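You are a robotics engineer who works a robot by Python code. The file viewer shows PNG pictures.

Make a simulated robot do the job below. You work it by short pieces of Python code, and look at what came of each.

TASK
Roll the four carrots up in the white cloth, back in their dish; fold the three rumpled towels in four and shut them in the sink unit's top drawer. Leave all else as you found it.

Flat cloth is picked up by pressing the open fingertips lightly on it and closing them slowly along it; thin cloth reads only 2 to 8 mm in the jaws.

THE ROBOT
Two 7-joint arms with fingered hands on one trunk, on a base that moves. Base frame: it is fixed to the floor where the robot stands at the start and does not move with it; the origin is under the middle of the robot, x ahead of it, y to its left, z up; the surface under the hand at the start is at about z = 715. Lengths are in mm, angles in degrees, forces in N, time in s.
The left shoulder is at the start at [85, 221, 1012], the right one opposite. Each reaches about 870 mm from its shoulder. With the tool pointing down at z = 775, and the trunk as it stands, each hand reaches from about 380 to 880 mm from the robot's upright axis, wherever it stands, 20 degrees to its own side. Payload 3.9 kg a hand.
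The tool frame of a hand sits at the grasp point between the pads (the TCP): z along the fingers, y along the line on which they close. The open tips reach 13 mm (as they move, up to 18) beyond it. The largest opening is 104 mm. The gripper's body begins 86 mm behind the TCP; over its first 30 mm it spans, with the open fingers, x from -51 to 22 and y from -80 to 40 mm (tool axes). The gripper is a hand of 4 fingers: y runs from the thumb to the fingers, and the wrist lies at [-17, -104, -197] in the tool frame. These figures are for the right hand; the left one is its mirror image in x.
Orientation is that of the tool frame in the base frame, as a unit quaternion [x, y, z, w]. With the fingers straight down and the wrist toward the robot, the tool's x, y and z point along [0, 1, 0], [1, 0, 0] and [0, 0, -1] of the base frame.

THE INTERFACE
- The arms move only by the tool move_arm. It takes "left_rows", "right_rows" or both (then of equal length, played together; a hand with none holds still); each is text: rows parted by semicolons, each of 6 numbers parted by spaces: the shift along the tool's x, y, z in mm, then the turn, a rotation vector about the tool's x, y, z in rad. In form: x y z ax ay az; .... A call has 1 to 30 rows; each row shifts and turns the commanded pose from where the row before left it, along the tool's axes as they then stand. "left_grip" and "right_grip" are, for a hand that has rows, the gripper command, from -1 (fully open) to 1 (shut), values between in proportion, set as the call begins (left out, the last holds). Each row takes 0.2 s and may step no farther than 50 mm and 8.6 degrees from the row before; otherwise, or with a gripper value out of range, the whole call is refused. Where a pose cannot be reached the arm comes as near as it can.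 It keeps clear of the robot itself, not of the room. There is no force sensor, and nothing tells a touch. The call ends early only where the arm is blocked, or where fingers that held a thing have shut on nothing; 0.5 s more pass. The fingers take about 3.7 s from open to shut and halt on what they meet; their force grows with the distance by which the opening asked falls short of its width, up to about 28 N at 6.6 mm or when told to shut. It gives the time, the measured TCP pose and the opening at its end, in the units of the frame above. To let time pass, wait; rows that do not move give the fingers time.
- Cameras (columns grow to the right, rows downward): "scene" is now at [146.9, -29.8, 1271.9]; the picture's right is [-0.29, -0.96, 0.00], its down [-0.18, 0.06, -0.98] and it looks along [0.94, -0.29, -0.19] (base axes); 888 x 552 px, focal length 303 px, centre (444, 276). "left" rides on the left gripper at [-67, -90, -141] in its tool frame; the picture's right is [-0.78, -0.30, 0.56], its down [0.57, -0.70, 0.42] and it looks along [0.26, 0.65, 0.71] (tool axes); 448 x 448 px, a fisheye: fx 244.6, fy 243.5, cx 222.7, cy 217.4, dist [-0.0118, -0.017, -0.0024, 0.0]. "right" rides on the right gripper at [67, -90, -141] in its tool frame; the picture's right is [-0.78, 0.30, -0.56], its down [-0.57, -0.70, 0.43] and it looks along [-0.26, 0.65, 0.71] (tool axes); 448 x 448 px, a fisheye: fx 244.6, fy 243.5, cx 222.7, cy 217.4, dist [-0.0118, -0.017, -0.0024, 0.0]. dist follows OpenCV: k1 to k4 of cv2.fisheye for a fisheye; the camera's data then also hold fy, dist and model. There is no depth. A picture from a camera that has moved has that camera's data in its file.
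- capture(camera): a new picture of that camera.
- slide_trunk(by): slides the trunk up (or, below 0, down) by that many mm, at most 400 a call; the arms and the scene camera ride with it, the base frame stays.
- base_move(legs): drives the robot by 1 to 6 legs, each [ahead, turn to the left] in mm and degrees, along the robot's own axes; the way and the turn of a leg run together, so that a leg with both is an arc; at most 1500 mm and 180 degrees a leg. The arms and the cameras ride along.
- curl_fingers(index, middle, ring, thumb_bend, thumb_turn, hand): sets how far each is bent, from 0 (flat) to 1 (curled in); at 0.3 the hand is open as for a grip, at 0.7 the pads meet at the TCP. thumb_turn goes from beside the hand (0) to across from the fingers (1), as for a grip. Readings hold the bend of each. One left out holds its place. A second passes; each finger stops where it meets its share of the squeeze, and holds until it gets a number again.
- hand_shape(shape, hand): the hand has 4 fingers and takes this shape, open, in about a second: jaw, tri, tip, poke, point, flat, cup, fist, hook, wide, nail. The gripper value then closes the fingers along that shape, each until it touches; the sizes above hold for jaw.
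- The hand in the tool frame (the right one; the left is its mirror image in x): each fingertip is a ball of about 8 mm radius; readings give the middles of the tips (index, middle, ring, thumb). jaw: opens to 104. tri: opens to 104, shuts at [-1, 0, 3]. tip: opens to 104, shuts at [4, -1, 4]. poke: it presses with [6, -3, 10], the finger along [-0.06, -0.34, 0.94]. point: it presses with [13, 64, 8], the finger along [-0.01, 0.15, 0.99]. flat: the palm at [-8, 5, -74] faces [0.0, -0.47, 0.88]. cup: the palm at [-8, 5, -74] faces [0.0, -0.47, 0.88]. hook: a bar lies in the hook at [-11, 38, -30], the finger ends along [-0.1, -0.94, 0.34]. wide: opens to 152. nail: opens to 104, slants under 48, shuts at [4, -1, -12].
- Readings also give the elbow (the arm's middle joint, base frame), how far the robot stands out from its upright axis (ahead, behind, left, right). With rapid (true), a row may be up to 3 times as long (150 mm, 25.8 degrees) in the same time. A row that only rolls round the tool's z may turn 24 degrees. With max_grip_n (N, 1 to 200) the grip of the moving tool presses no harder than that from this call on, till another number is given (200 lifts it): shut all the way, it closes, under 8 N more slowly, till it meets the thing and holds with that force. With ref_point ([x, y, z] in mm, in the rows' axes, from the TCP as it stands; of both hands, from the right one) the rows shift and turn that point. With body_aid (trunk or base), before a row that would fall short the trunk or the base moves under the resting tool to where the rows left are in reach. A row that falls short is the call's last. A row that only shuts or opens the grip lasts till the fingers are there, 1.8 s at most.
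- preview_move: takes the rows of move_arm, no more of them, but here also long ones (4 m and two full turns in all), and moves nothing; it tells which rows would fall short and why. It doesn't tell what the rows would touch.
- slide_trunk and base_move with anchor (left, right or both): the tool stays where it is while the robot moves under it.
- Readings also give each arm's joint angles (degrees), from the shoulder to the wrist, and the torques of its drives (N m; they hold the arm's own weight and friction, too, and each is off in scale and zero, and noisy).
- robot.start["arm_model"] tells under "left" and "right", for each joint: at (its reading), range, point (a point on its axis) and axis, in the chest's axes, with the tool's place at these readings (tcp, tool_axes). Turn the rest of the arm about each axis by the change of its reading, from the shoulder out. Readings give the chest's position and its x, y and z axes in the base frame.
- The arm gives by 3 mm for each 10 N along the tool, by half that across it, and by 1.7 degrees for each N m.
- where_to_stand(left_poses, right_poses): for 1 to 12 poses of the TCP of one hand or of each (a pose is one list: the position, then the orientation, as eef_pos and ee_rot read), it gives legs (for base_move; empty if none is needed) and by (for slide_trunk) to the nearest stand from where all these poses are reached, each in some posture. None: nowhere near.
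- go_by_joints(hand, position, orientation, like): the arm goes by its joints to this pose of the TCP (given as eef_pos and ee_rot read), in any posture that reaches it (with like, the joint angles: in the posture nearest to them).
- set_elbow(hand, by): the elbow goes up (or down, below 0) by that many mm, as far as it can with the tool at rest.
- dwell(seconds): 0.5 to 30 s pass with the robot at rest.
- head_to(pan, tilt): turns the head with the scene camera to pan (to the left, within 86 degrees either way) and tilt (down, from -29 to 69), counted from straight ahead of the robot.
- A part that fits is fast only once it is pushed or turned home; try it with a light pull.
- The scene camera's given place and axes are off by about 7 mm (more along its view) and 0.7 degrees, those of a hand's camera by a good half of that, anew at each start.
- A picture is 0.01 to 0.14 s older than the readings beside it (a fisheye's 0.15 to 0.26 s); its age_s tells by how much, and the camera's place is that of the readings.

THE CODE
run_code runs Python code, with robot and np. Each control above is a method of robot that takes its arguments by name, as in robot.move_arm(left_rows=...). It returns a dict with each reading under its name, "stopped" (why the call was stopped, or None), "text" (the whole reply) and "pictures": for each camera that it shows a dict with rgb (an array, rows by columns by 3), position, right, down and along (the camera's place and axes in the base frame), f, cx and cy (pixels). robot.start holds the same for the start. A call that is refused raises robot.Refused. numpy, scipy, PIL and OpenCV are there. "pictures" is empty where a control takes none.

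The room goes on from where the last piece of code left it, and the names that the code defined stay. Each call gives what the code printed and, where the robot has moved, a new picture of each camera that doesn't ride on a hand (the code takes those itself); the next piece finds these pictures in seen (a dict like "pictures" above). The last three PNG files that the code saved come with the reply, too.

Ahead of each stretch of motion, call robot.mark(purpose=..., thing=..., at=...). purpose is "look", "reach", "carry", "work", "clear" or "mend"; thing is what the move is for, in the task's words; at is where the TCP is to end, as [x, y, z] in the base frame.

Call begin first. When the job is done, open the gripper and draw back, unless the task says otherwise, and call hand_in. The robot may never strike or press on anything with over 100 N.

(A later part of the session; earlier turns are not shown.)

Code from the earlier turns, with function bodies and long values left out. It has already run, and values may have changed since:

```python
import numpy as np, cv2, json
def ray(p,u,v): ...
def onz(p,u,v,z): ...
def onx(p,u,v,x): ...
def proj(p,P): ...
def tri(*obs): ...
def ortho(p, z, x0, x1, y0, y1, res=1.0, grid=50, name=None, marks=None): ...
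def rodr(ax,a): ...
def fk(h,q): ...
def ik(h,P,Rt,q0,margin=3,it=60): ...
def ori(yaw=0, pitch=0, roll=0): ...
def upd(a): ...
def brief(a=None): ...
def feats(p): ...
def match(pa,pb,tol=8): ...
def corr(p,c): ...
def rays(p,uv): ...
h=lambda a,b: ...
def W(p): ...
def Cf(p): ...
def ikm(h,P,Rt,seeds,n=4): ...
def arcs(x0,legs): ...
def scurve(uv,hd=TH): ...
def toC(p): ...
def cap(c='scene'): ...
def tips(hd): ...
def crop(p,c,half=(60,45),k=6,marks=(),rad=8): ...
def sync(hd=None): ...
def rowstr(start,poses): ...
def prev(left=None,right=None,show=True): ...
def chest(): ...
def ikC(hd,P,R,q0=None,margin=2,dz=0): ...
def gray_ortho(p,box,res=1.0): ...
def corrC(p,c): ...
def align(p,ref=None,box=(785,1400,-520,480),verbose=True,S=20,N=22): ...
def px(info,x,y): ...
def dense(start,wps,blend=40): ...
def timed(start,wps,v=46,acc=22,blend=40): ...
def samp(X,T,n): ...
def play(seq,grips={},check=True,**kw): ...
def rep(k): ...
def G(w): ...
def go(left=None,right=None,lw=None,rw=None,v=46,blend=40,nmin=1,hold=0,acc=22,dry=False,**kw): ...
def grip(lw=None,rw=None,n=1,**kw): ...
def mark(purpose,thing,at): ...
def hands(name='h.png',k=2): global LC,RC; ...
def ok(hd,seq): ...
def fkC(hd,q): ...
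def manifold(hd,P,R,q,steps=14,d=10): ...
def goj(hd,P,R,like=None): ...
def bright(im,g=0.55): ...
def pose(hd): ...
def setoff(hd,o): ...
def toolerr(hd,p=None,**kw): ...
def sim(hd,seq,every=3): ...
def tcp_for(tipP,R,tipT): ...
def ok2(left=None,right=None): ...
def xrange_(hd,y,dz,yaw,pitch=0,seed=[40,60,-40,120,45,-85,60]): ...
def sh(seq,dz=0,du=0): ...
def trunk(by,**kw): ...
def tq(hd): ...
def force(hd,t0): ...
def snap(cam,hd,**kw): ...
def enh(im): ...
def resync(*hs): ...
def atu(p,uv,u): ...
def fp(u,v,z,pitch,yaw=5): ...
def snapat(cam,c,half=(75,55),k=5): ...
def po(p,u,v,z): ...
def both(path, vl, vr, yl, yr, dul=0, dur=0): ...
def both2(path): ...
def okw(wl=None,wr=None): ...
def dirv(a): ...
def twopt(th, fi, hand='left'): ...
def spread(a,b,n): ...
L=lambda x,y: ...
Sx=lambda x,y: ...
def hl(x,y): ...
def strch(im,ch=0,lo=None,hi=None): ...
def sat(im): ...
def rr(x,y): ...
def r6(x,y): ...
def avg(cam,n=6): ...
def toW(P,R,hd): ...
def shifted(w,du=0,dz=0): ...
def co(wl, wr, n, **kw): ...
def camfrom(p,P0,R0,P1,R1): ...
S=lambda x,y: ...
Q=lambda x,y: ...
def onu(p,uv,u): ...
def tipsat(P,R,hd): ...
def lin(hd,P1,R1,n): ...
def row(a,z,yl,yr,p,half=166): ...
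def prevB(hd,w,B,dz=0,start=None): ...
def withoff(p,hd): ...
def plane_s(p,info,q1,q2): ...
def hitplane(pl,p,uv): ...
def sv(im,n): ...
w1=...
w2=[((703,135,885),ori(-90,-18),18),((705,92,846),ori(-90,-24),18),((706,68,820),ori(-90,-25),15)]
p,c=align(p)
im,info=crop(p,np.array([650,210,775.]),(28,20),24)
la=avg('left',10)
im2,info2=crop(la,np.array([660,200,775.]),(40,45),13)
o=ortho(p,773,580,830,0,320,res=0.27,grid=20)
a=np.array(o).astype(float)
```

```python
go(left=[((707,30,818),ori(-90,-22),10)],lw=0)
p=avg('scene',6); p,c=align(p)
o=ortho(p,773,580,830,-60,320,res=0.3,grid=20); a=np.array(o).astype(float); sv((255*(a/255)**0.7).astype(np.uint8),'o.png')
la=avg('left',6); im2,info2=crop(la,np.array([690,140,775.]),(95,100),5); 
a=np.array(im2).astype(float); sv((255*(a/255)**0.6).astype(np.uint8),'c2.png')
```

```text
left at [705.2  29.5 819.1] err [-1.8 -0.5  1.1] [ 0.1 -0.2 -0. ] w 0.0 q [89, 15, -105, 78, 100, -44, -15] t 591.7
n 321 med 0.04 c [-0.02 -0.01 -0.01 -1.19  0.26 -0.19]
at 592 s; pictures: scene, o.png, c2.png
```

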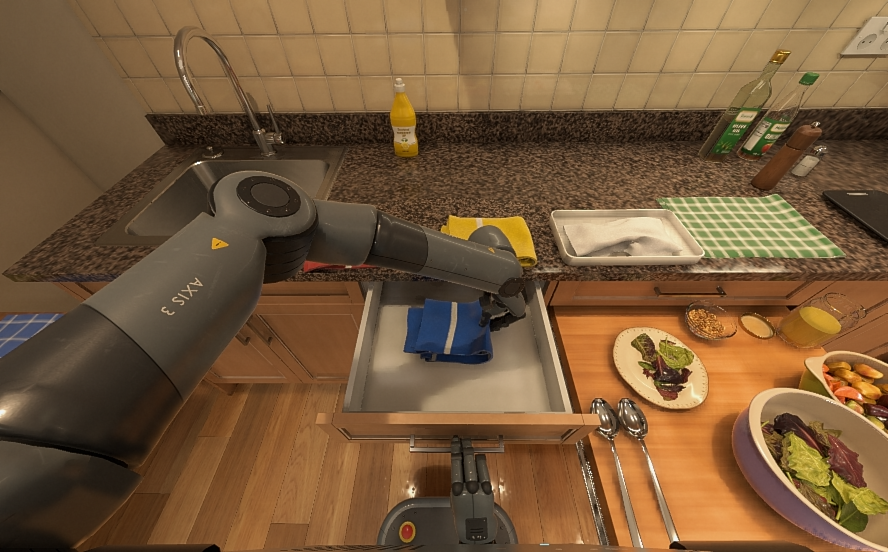

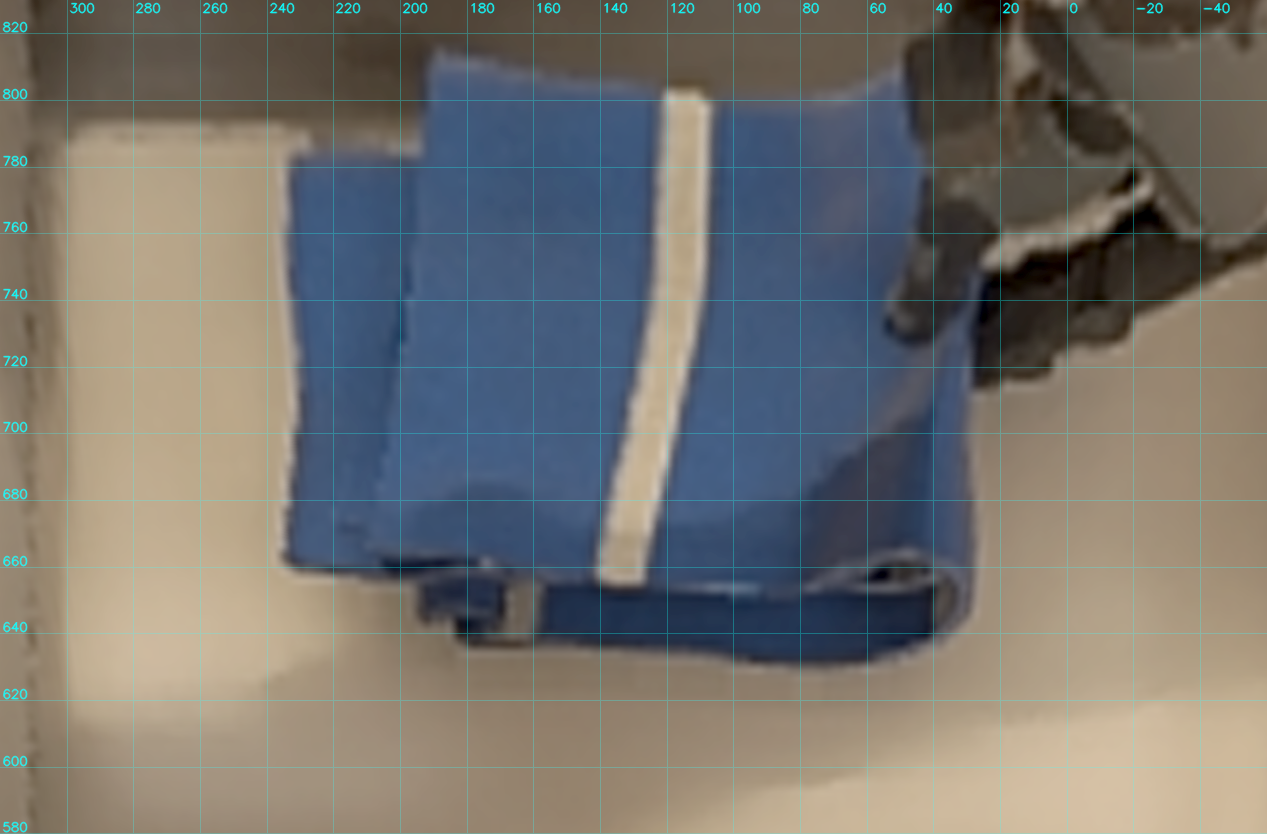

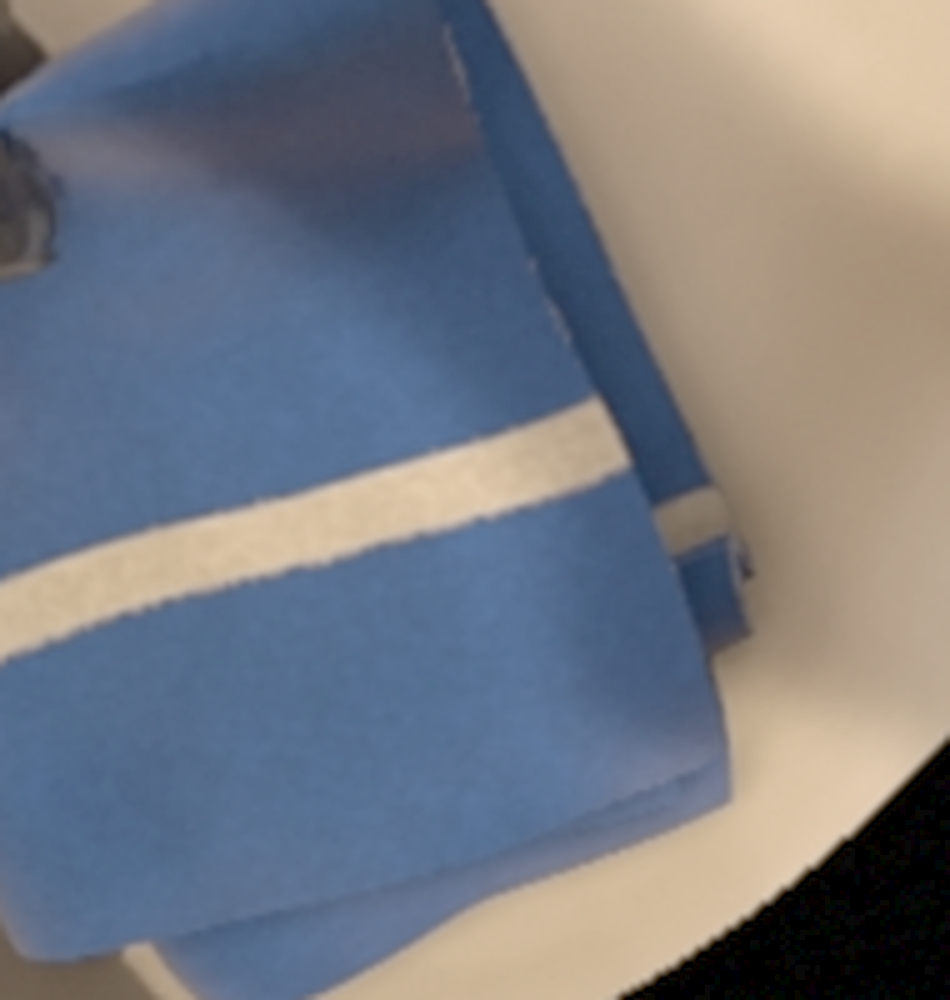

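```python
wA=[((700,110,890),ori(-90,-12),28),((690,215,1000),ori(-90,0),32),((688,290,1045),ori(-88,0),32),((688,385,1040),ori(-86,0),28),((688,392,985),ori(-86,0),20)]
wB=[((690,330,972),ori(-88,-4),18),((694,240,950),ori(-90,-12),20),((697,150,925),ori(-90,-16),18)]
print(okw(wl=wA+wB))
seq=go(left=wA+wB,lw=0,dry=True); sim('left',seq['left'],every=4)
```

```text
OK
35 rows: ['every row is in reach', 'left fingertips at the last pose, as now bent (base frame): [[708.0, 87.0, 927.0], [726.0, 86.0, 926.0], [743.0, 70.0, 993.0], [718.0, 106.0, 933.0]]']
left [706.  38. 825.] [  90   18 -104   81  101  -43  -16] 0.3 elb [ 579.  333. 1229.]
left [701. 102. 883.] [  92   39 -103  100  102  -38  -19] 0.0 elb [ 568.  429. 1272.]
left [695. 162. 944.] [ 92  57 -97 112 111 -40 -30] 0.0 elb [ 529.  509. 1297.]
left [ 690.  223. 1004.] [ 90  73 -89 117 124 -46 -43] 0.0 elb [ 474.  566. 1310.]
left [ 688.  298. 1043.] [ 90  85 -86 117 131 -54 -52] 0.0 elb [ 423.  598. 1322.]
left [ 688.  382. 1032.] [ 86  93 -86 112 136 -59 -63] 0.0 elb [ 388.  615. 1319.]
left [689. 348. 976.] [ 84  86 -90 114 128 -51 -59] 0.0 elb [ 420.  604. 1305.]
left [693. 264. 956.] [ 89  72 -95 116 113 -48 -40] 0.0 elb [ 480.  563. 1303.]
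left [696. 181. 934.] [ 92  55 -98 111 104 -46 -25] 0.0 elb [ 534.  500. 1296.]
left [697. 150. 925.] [ 93  49 -99 108 102 -46 -20] 0.2 elb [ 550.  472. 1292.]
at 592 s; pictures: scene
```

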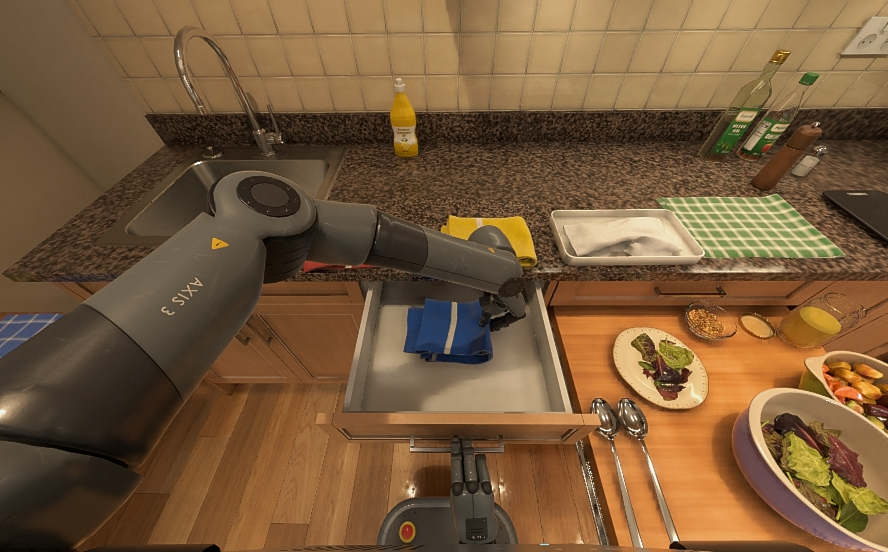

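```python
mark('mend','blue towel',(697,150,925))
go(left=wA+wB[:2],lw=0,blend=30)
hands('h.png',2)
p=avg('scene',2); im,info=crop(p,np.array([700,280,870.]),(80,65),8); a=np.array(im).astype(float); sv((255*(a/255)**0.7).astype(np.uint8),'c.png')
```

```text
left at [692.1 239.6 951. ] err [-1.9 -0.4  1. ] [ 0.1 -0.   0.2] w 0.0 q [91, 67, -96, 116, 110, -47, -34] t 599.2
at 600 s; pictures: scene, h.png, c.png
```

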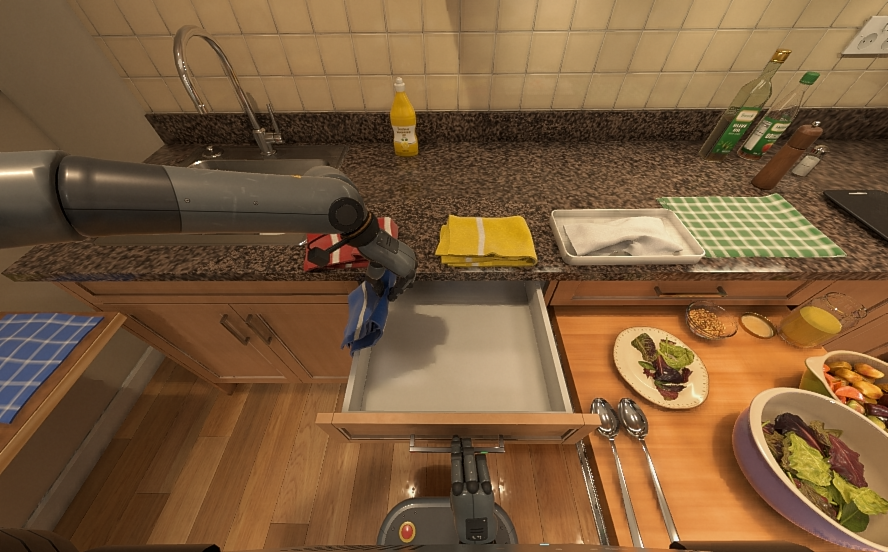

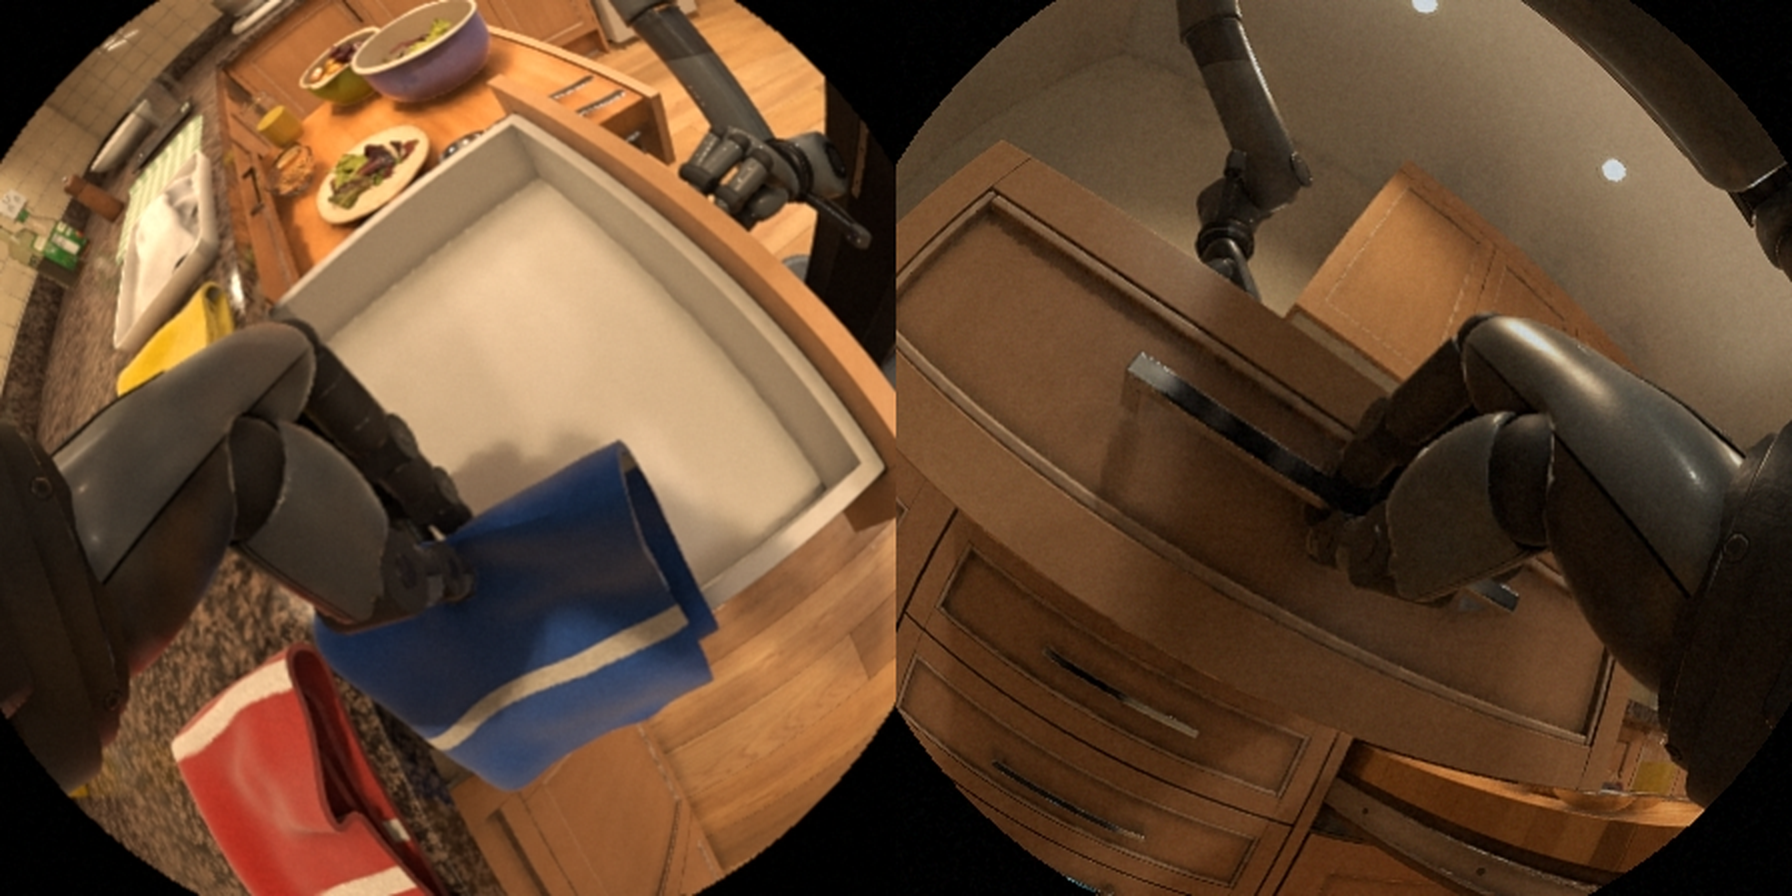

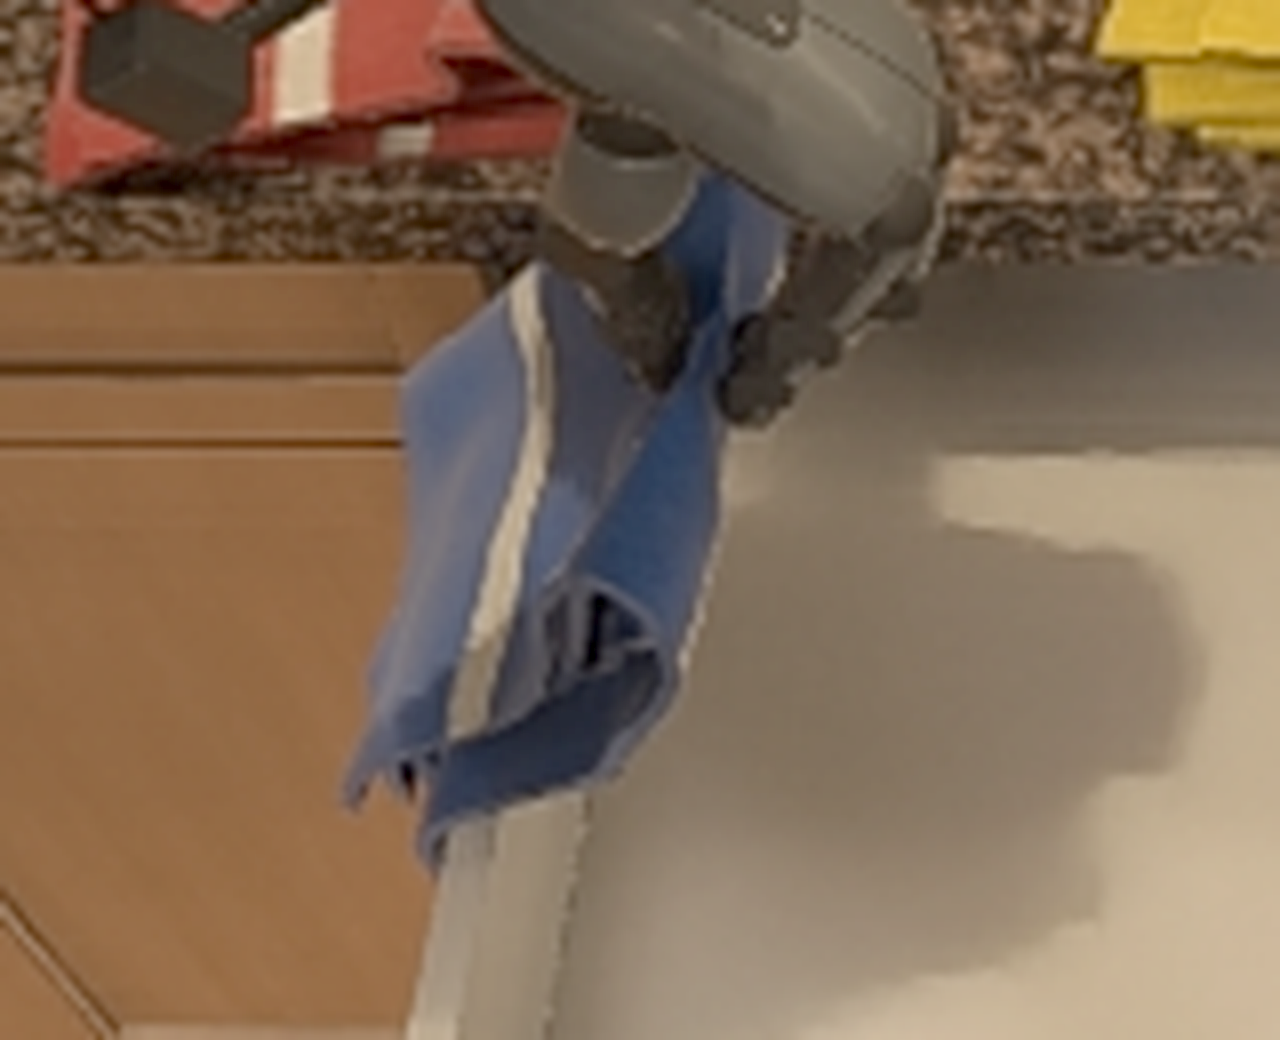

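```python
go(left=[((696,180,922),ori(-90,-15),18),((699,128,900),ori(-90,-17),15)],lw=0,blend=30)
hands('h.png',2)
p=avg('scene',2); im,info=crop(p,np.array([700,200,830.]),(80,65),8); a=np.array(im).astype(float); sv((255*(a/255)**0.7).astype(np.uint8),'c.png')
```

```text
left at [696.6 127.4 901.1] err [-2.4 -0.6  1.1] [-0.2 -0.4  0.2] w 0.0 q [92, 43, -101, 105, 99, -44, -17] t 601.4
at 602 s; pictures: scene, h.png, c.png
```

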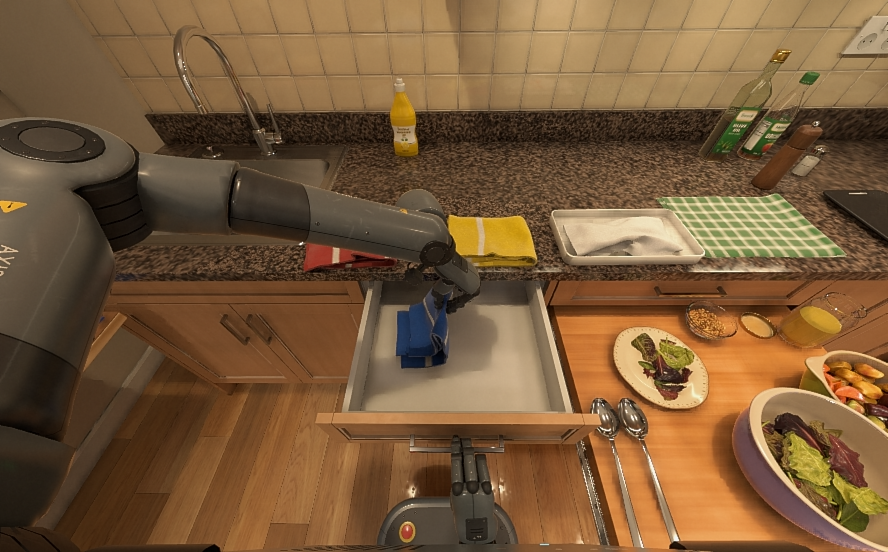

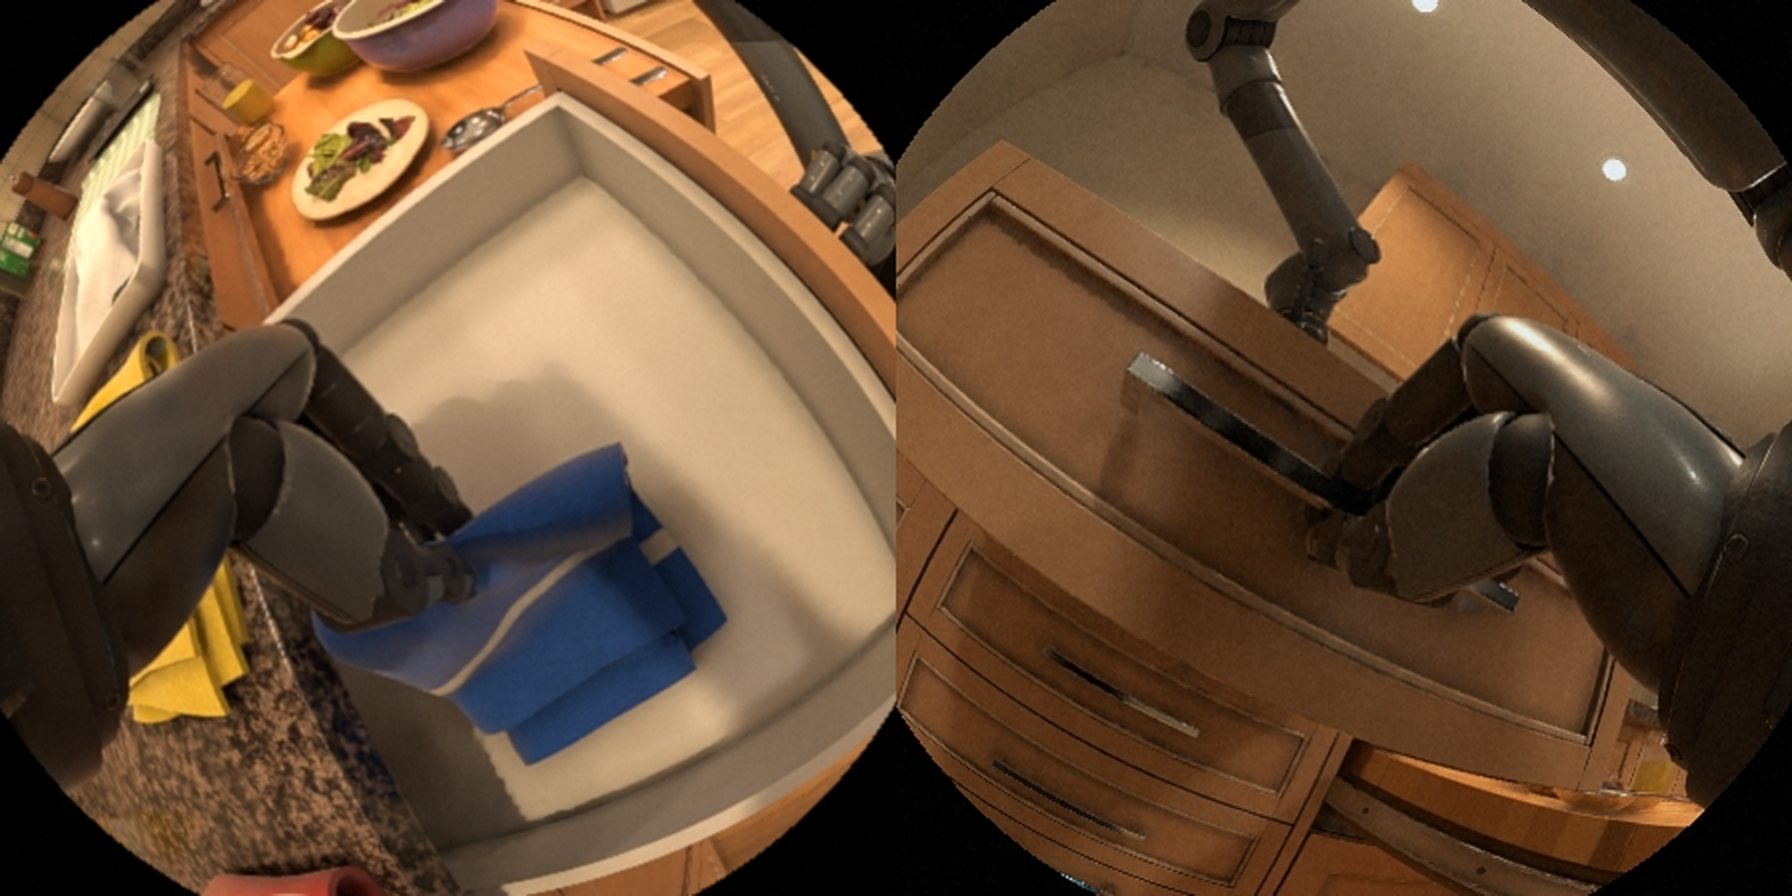

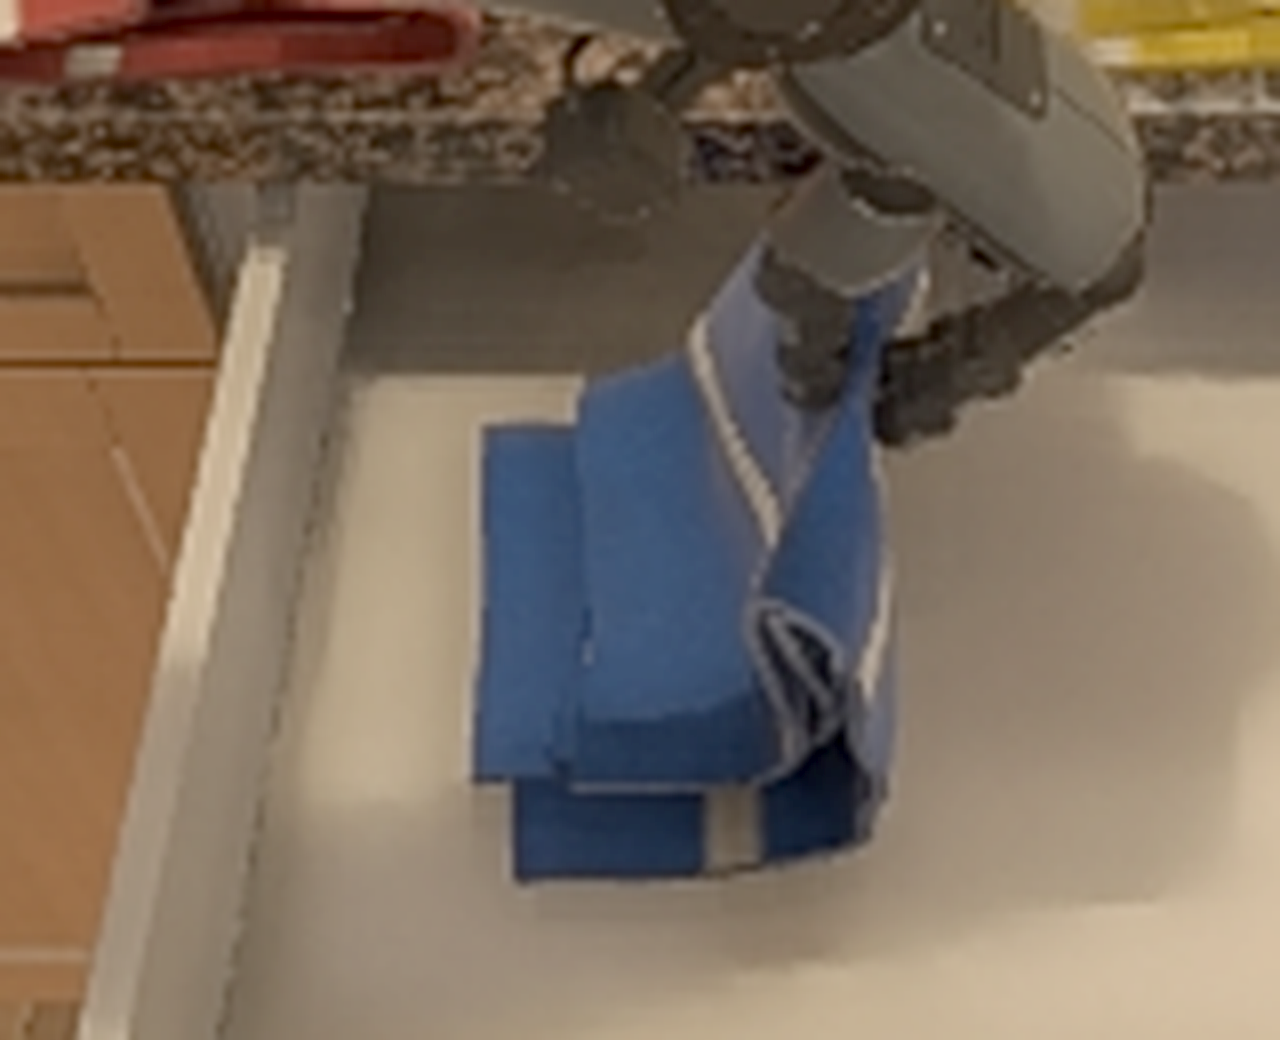

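```python
mark('carry','blue towel',(702,60,818))
go(left=[((700,118,868),ori(-90,-15),15),((701,92,838),ori(-90,-20),15),((702,62,818),ori(-90,-23),12)],lw=0,blend=25)
hands('h.png',2)
p=avg('scene',3); im,info=crop(p,np.array([700,130,800.]),(80,60),8); a=np.array(im).astype(float); sv((255*(a/255)**0.7).astype(np.uint8),'c.png')
```

```text
left at [700.1  61.6 818.8] err [-1.9 -0.4  0.8] [-0.2 -0.2  0.1] w 0.0 q [87, 22, -104, 85, 95, -45, -13] t 603.7
at 604 s; pictures: scene, h.png, c.png
```

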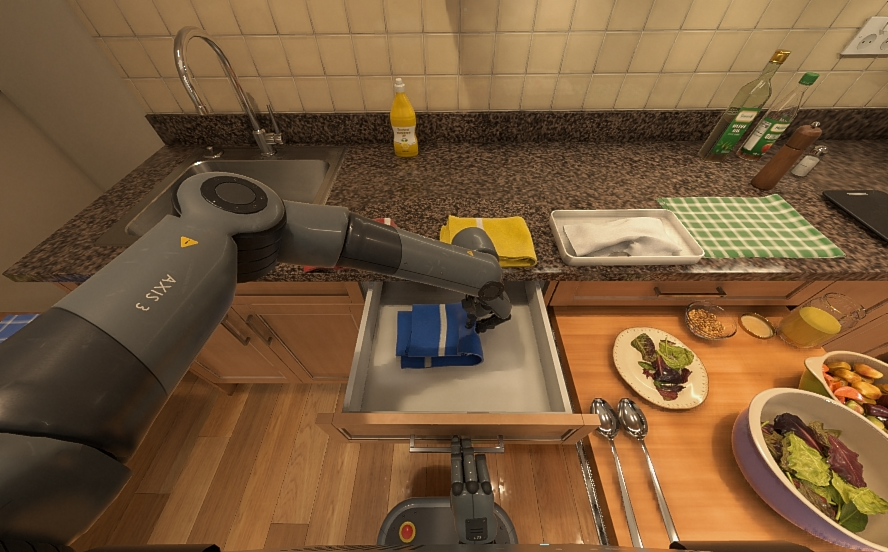

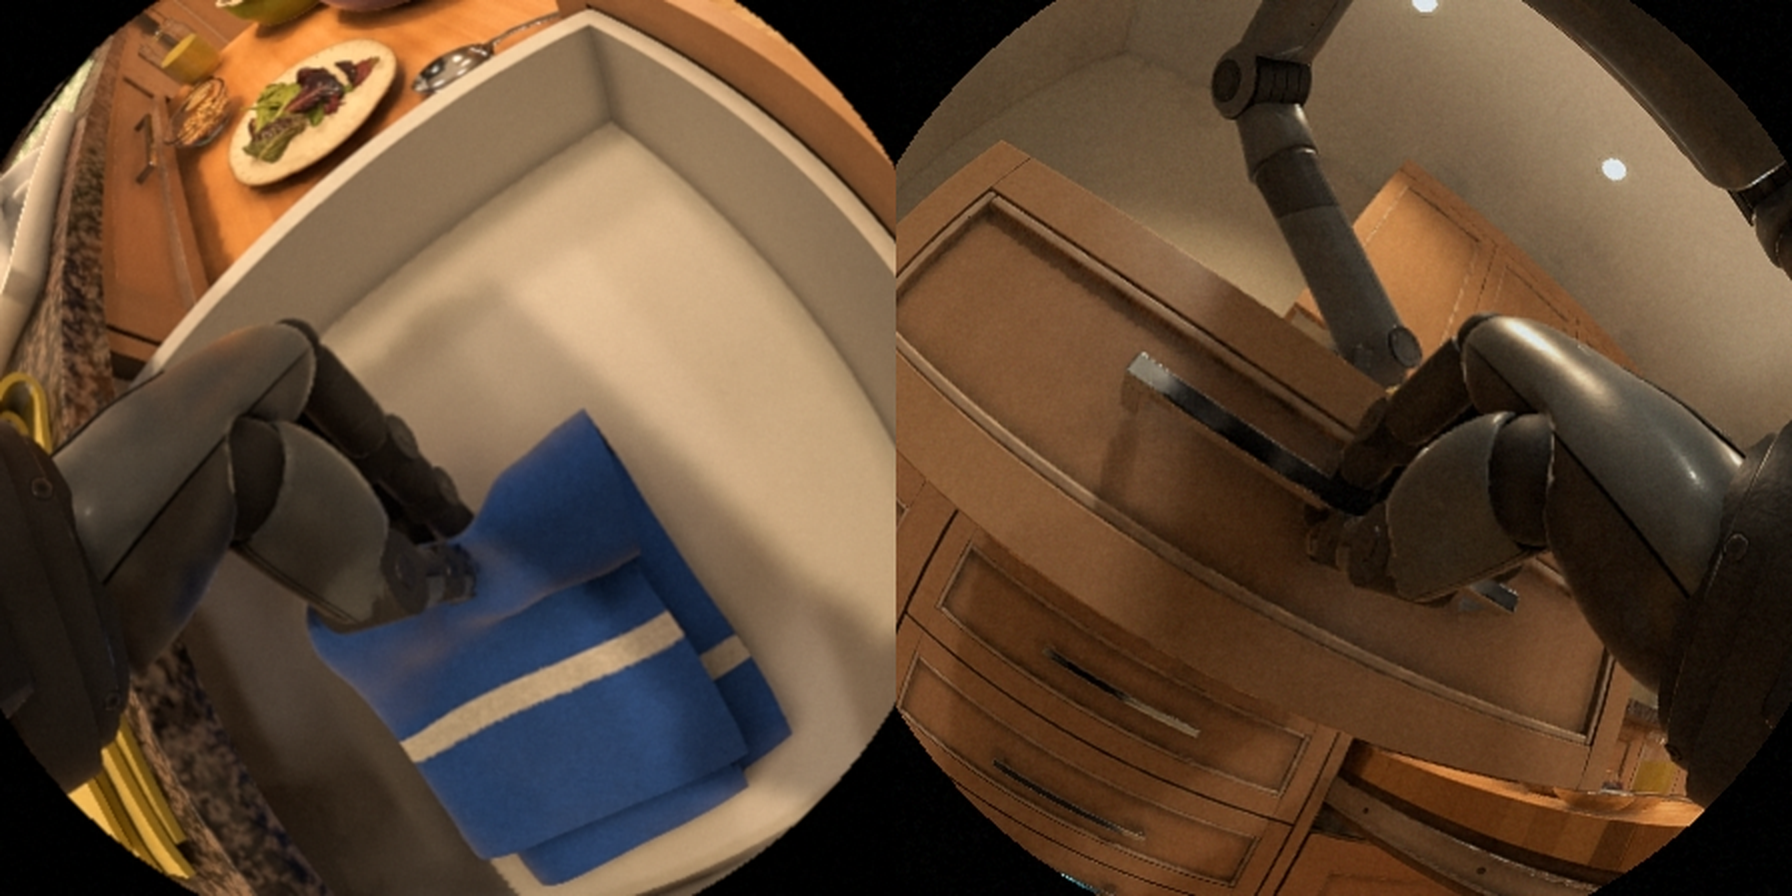

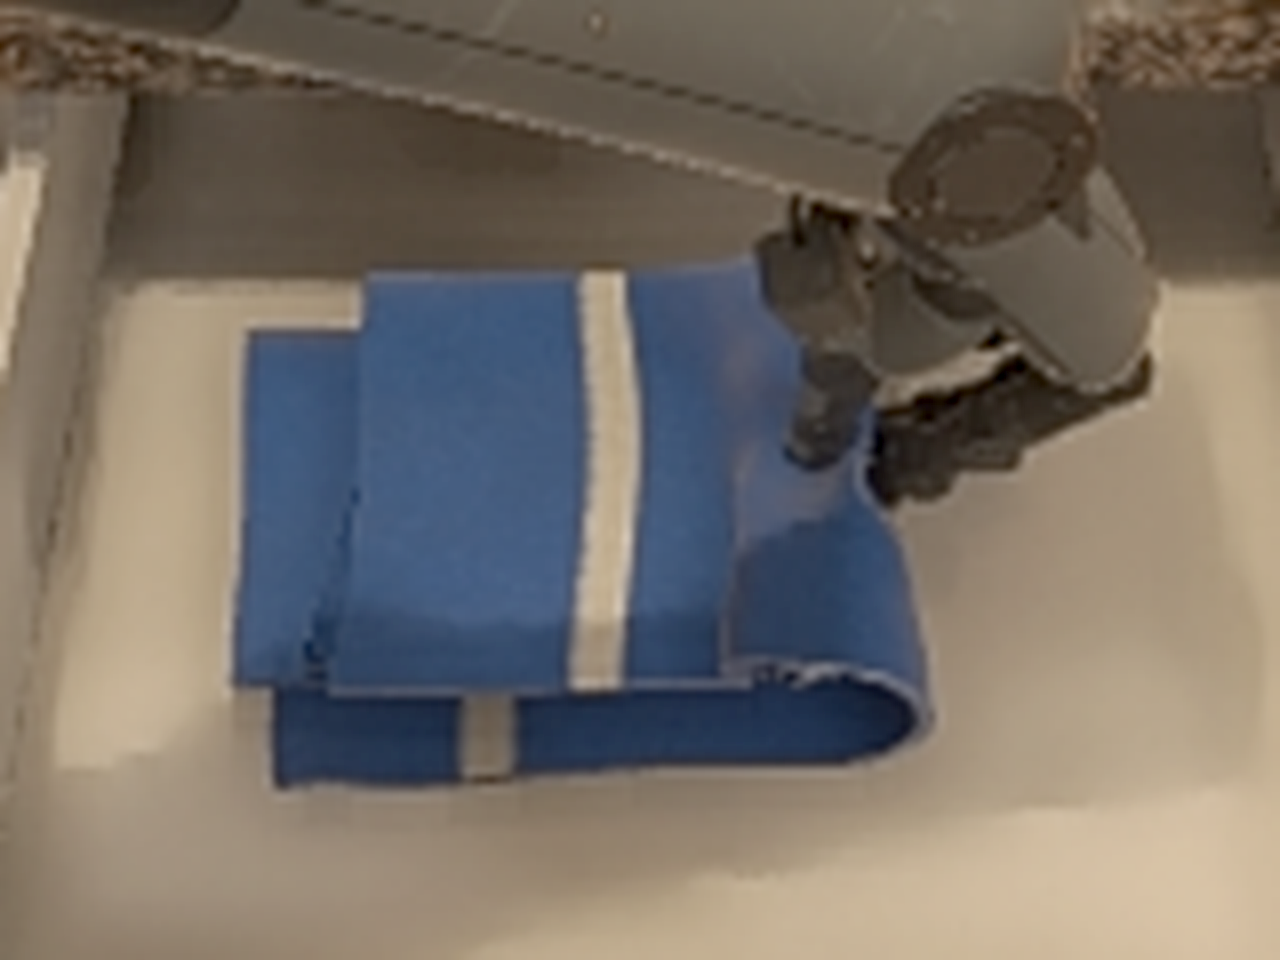

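```python
go(left=[((702,41,816),ori(-90,-23),10)],lw=0)
p=avg('scene',2); im,info=crop(p,np.array([700,130,800.]),(80,60),8); a=np.array(im).astype(float); sv((255*(a/255)**0.7).astype(np.uint8),'c0.png')
mark('clear','blue towel',(696,30,880))
go(left=[((702,26,822),ori(-90,-21),3)],lw=42,nmin=6)
go(left=[((700,18,845),ori(-90,-16),12),((694,20,890),ori(-90,-10),22)],lw=42)
hands('h.png',2)
p=avg('scene',4); p,c=align(p)
o=ortho(p,775,500,830,-100,330,res=0.35,grid=20); a=np.array(o).astype(float); sv((255*(a/255)**0.7).astype(np.uint8),'o.png')
```

```text
left at [700.3  40.9 817.5] err [-1.7 -0.1  1.5] [-0.2 -0.3  0.1] w 0.0 q [88, 18, -104, 81, 96, -45, -13] t 604.5
left at [700.   25.7 823.1] err [-2.  -0.3  1.1] [ 0.2 -0.3  0.1] w 42.6 q [88, 17, -102, 80, 97, -45, -13] t 606.0
left at [692.1  19.7 891.2] err [-1.9 -0.3  1.2] [ 0.1 -0.2 -0. ] w 42.1 q [90, 29, -97, 94, 98, -40, -13] t 607.4
n 322 med 0.04 c [-0.01 -0.   -0.   -1.13  0.18 -0.1 ]
at 607 s; pictures: scene, c0.png, h.png, o.png
```

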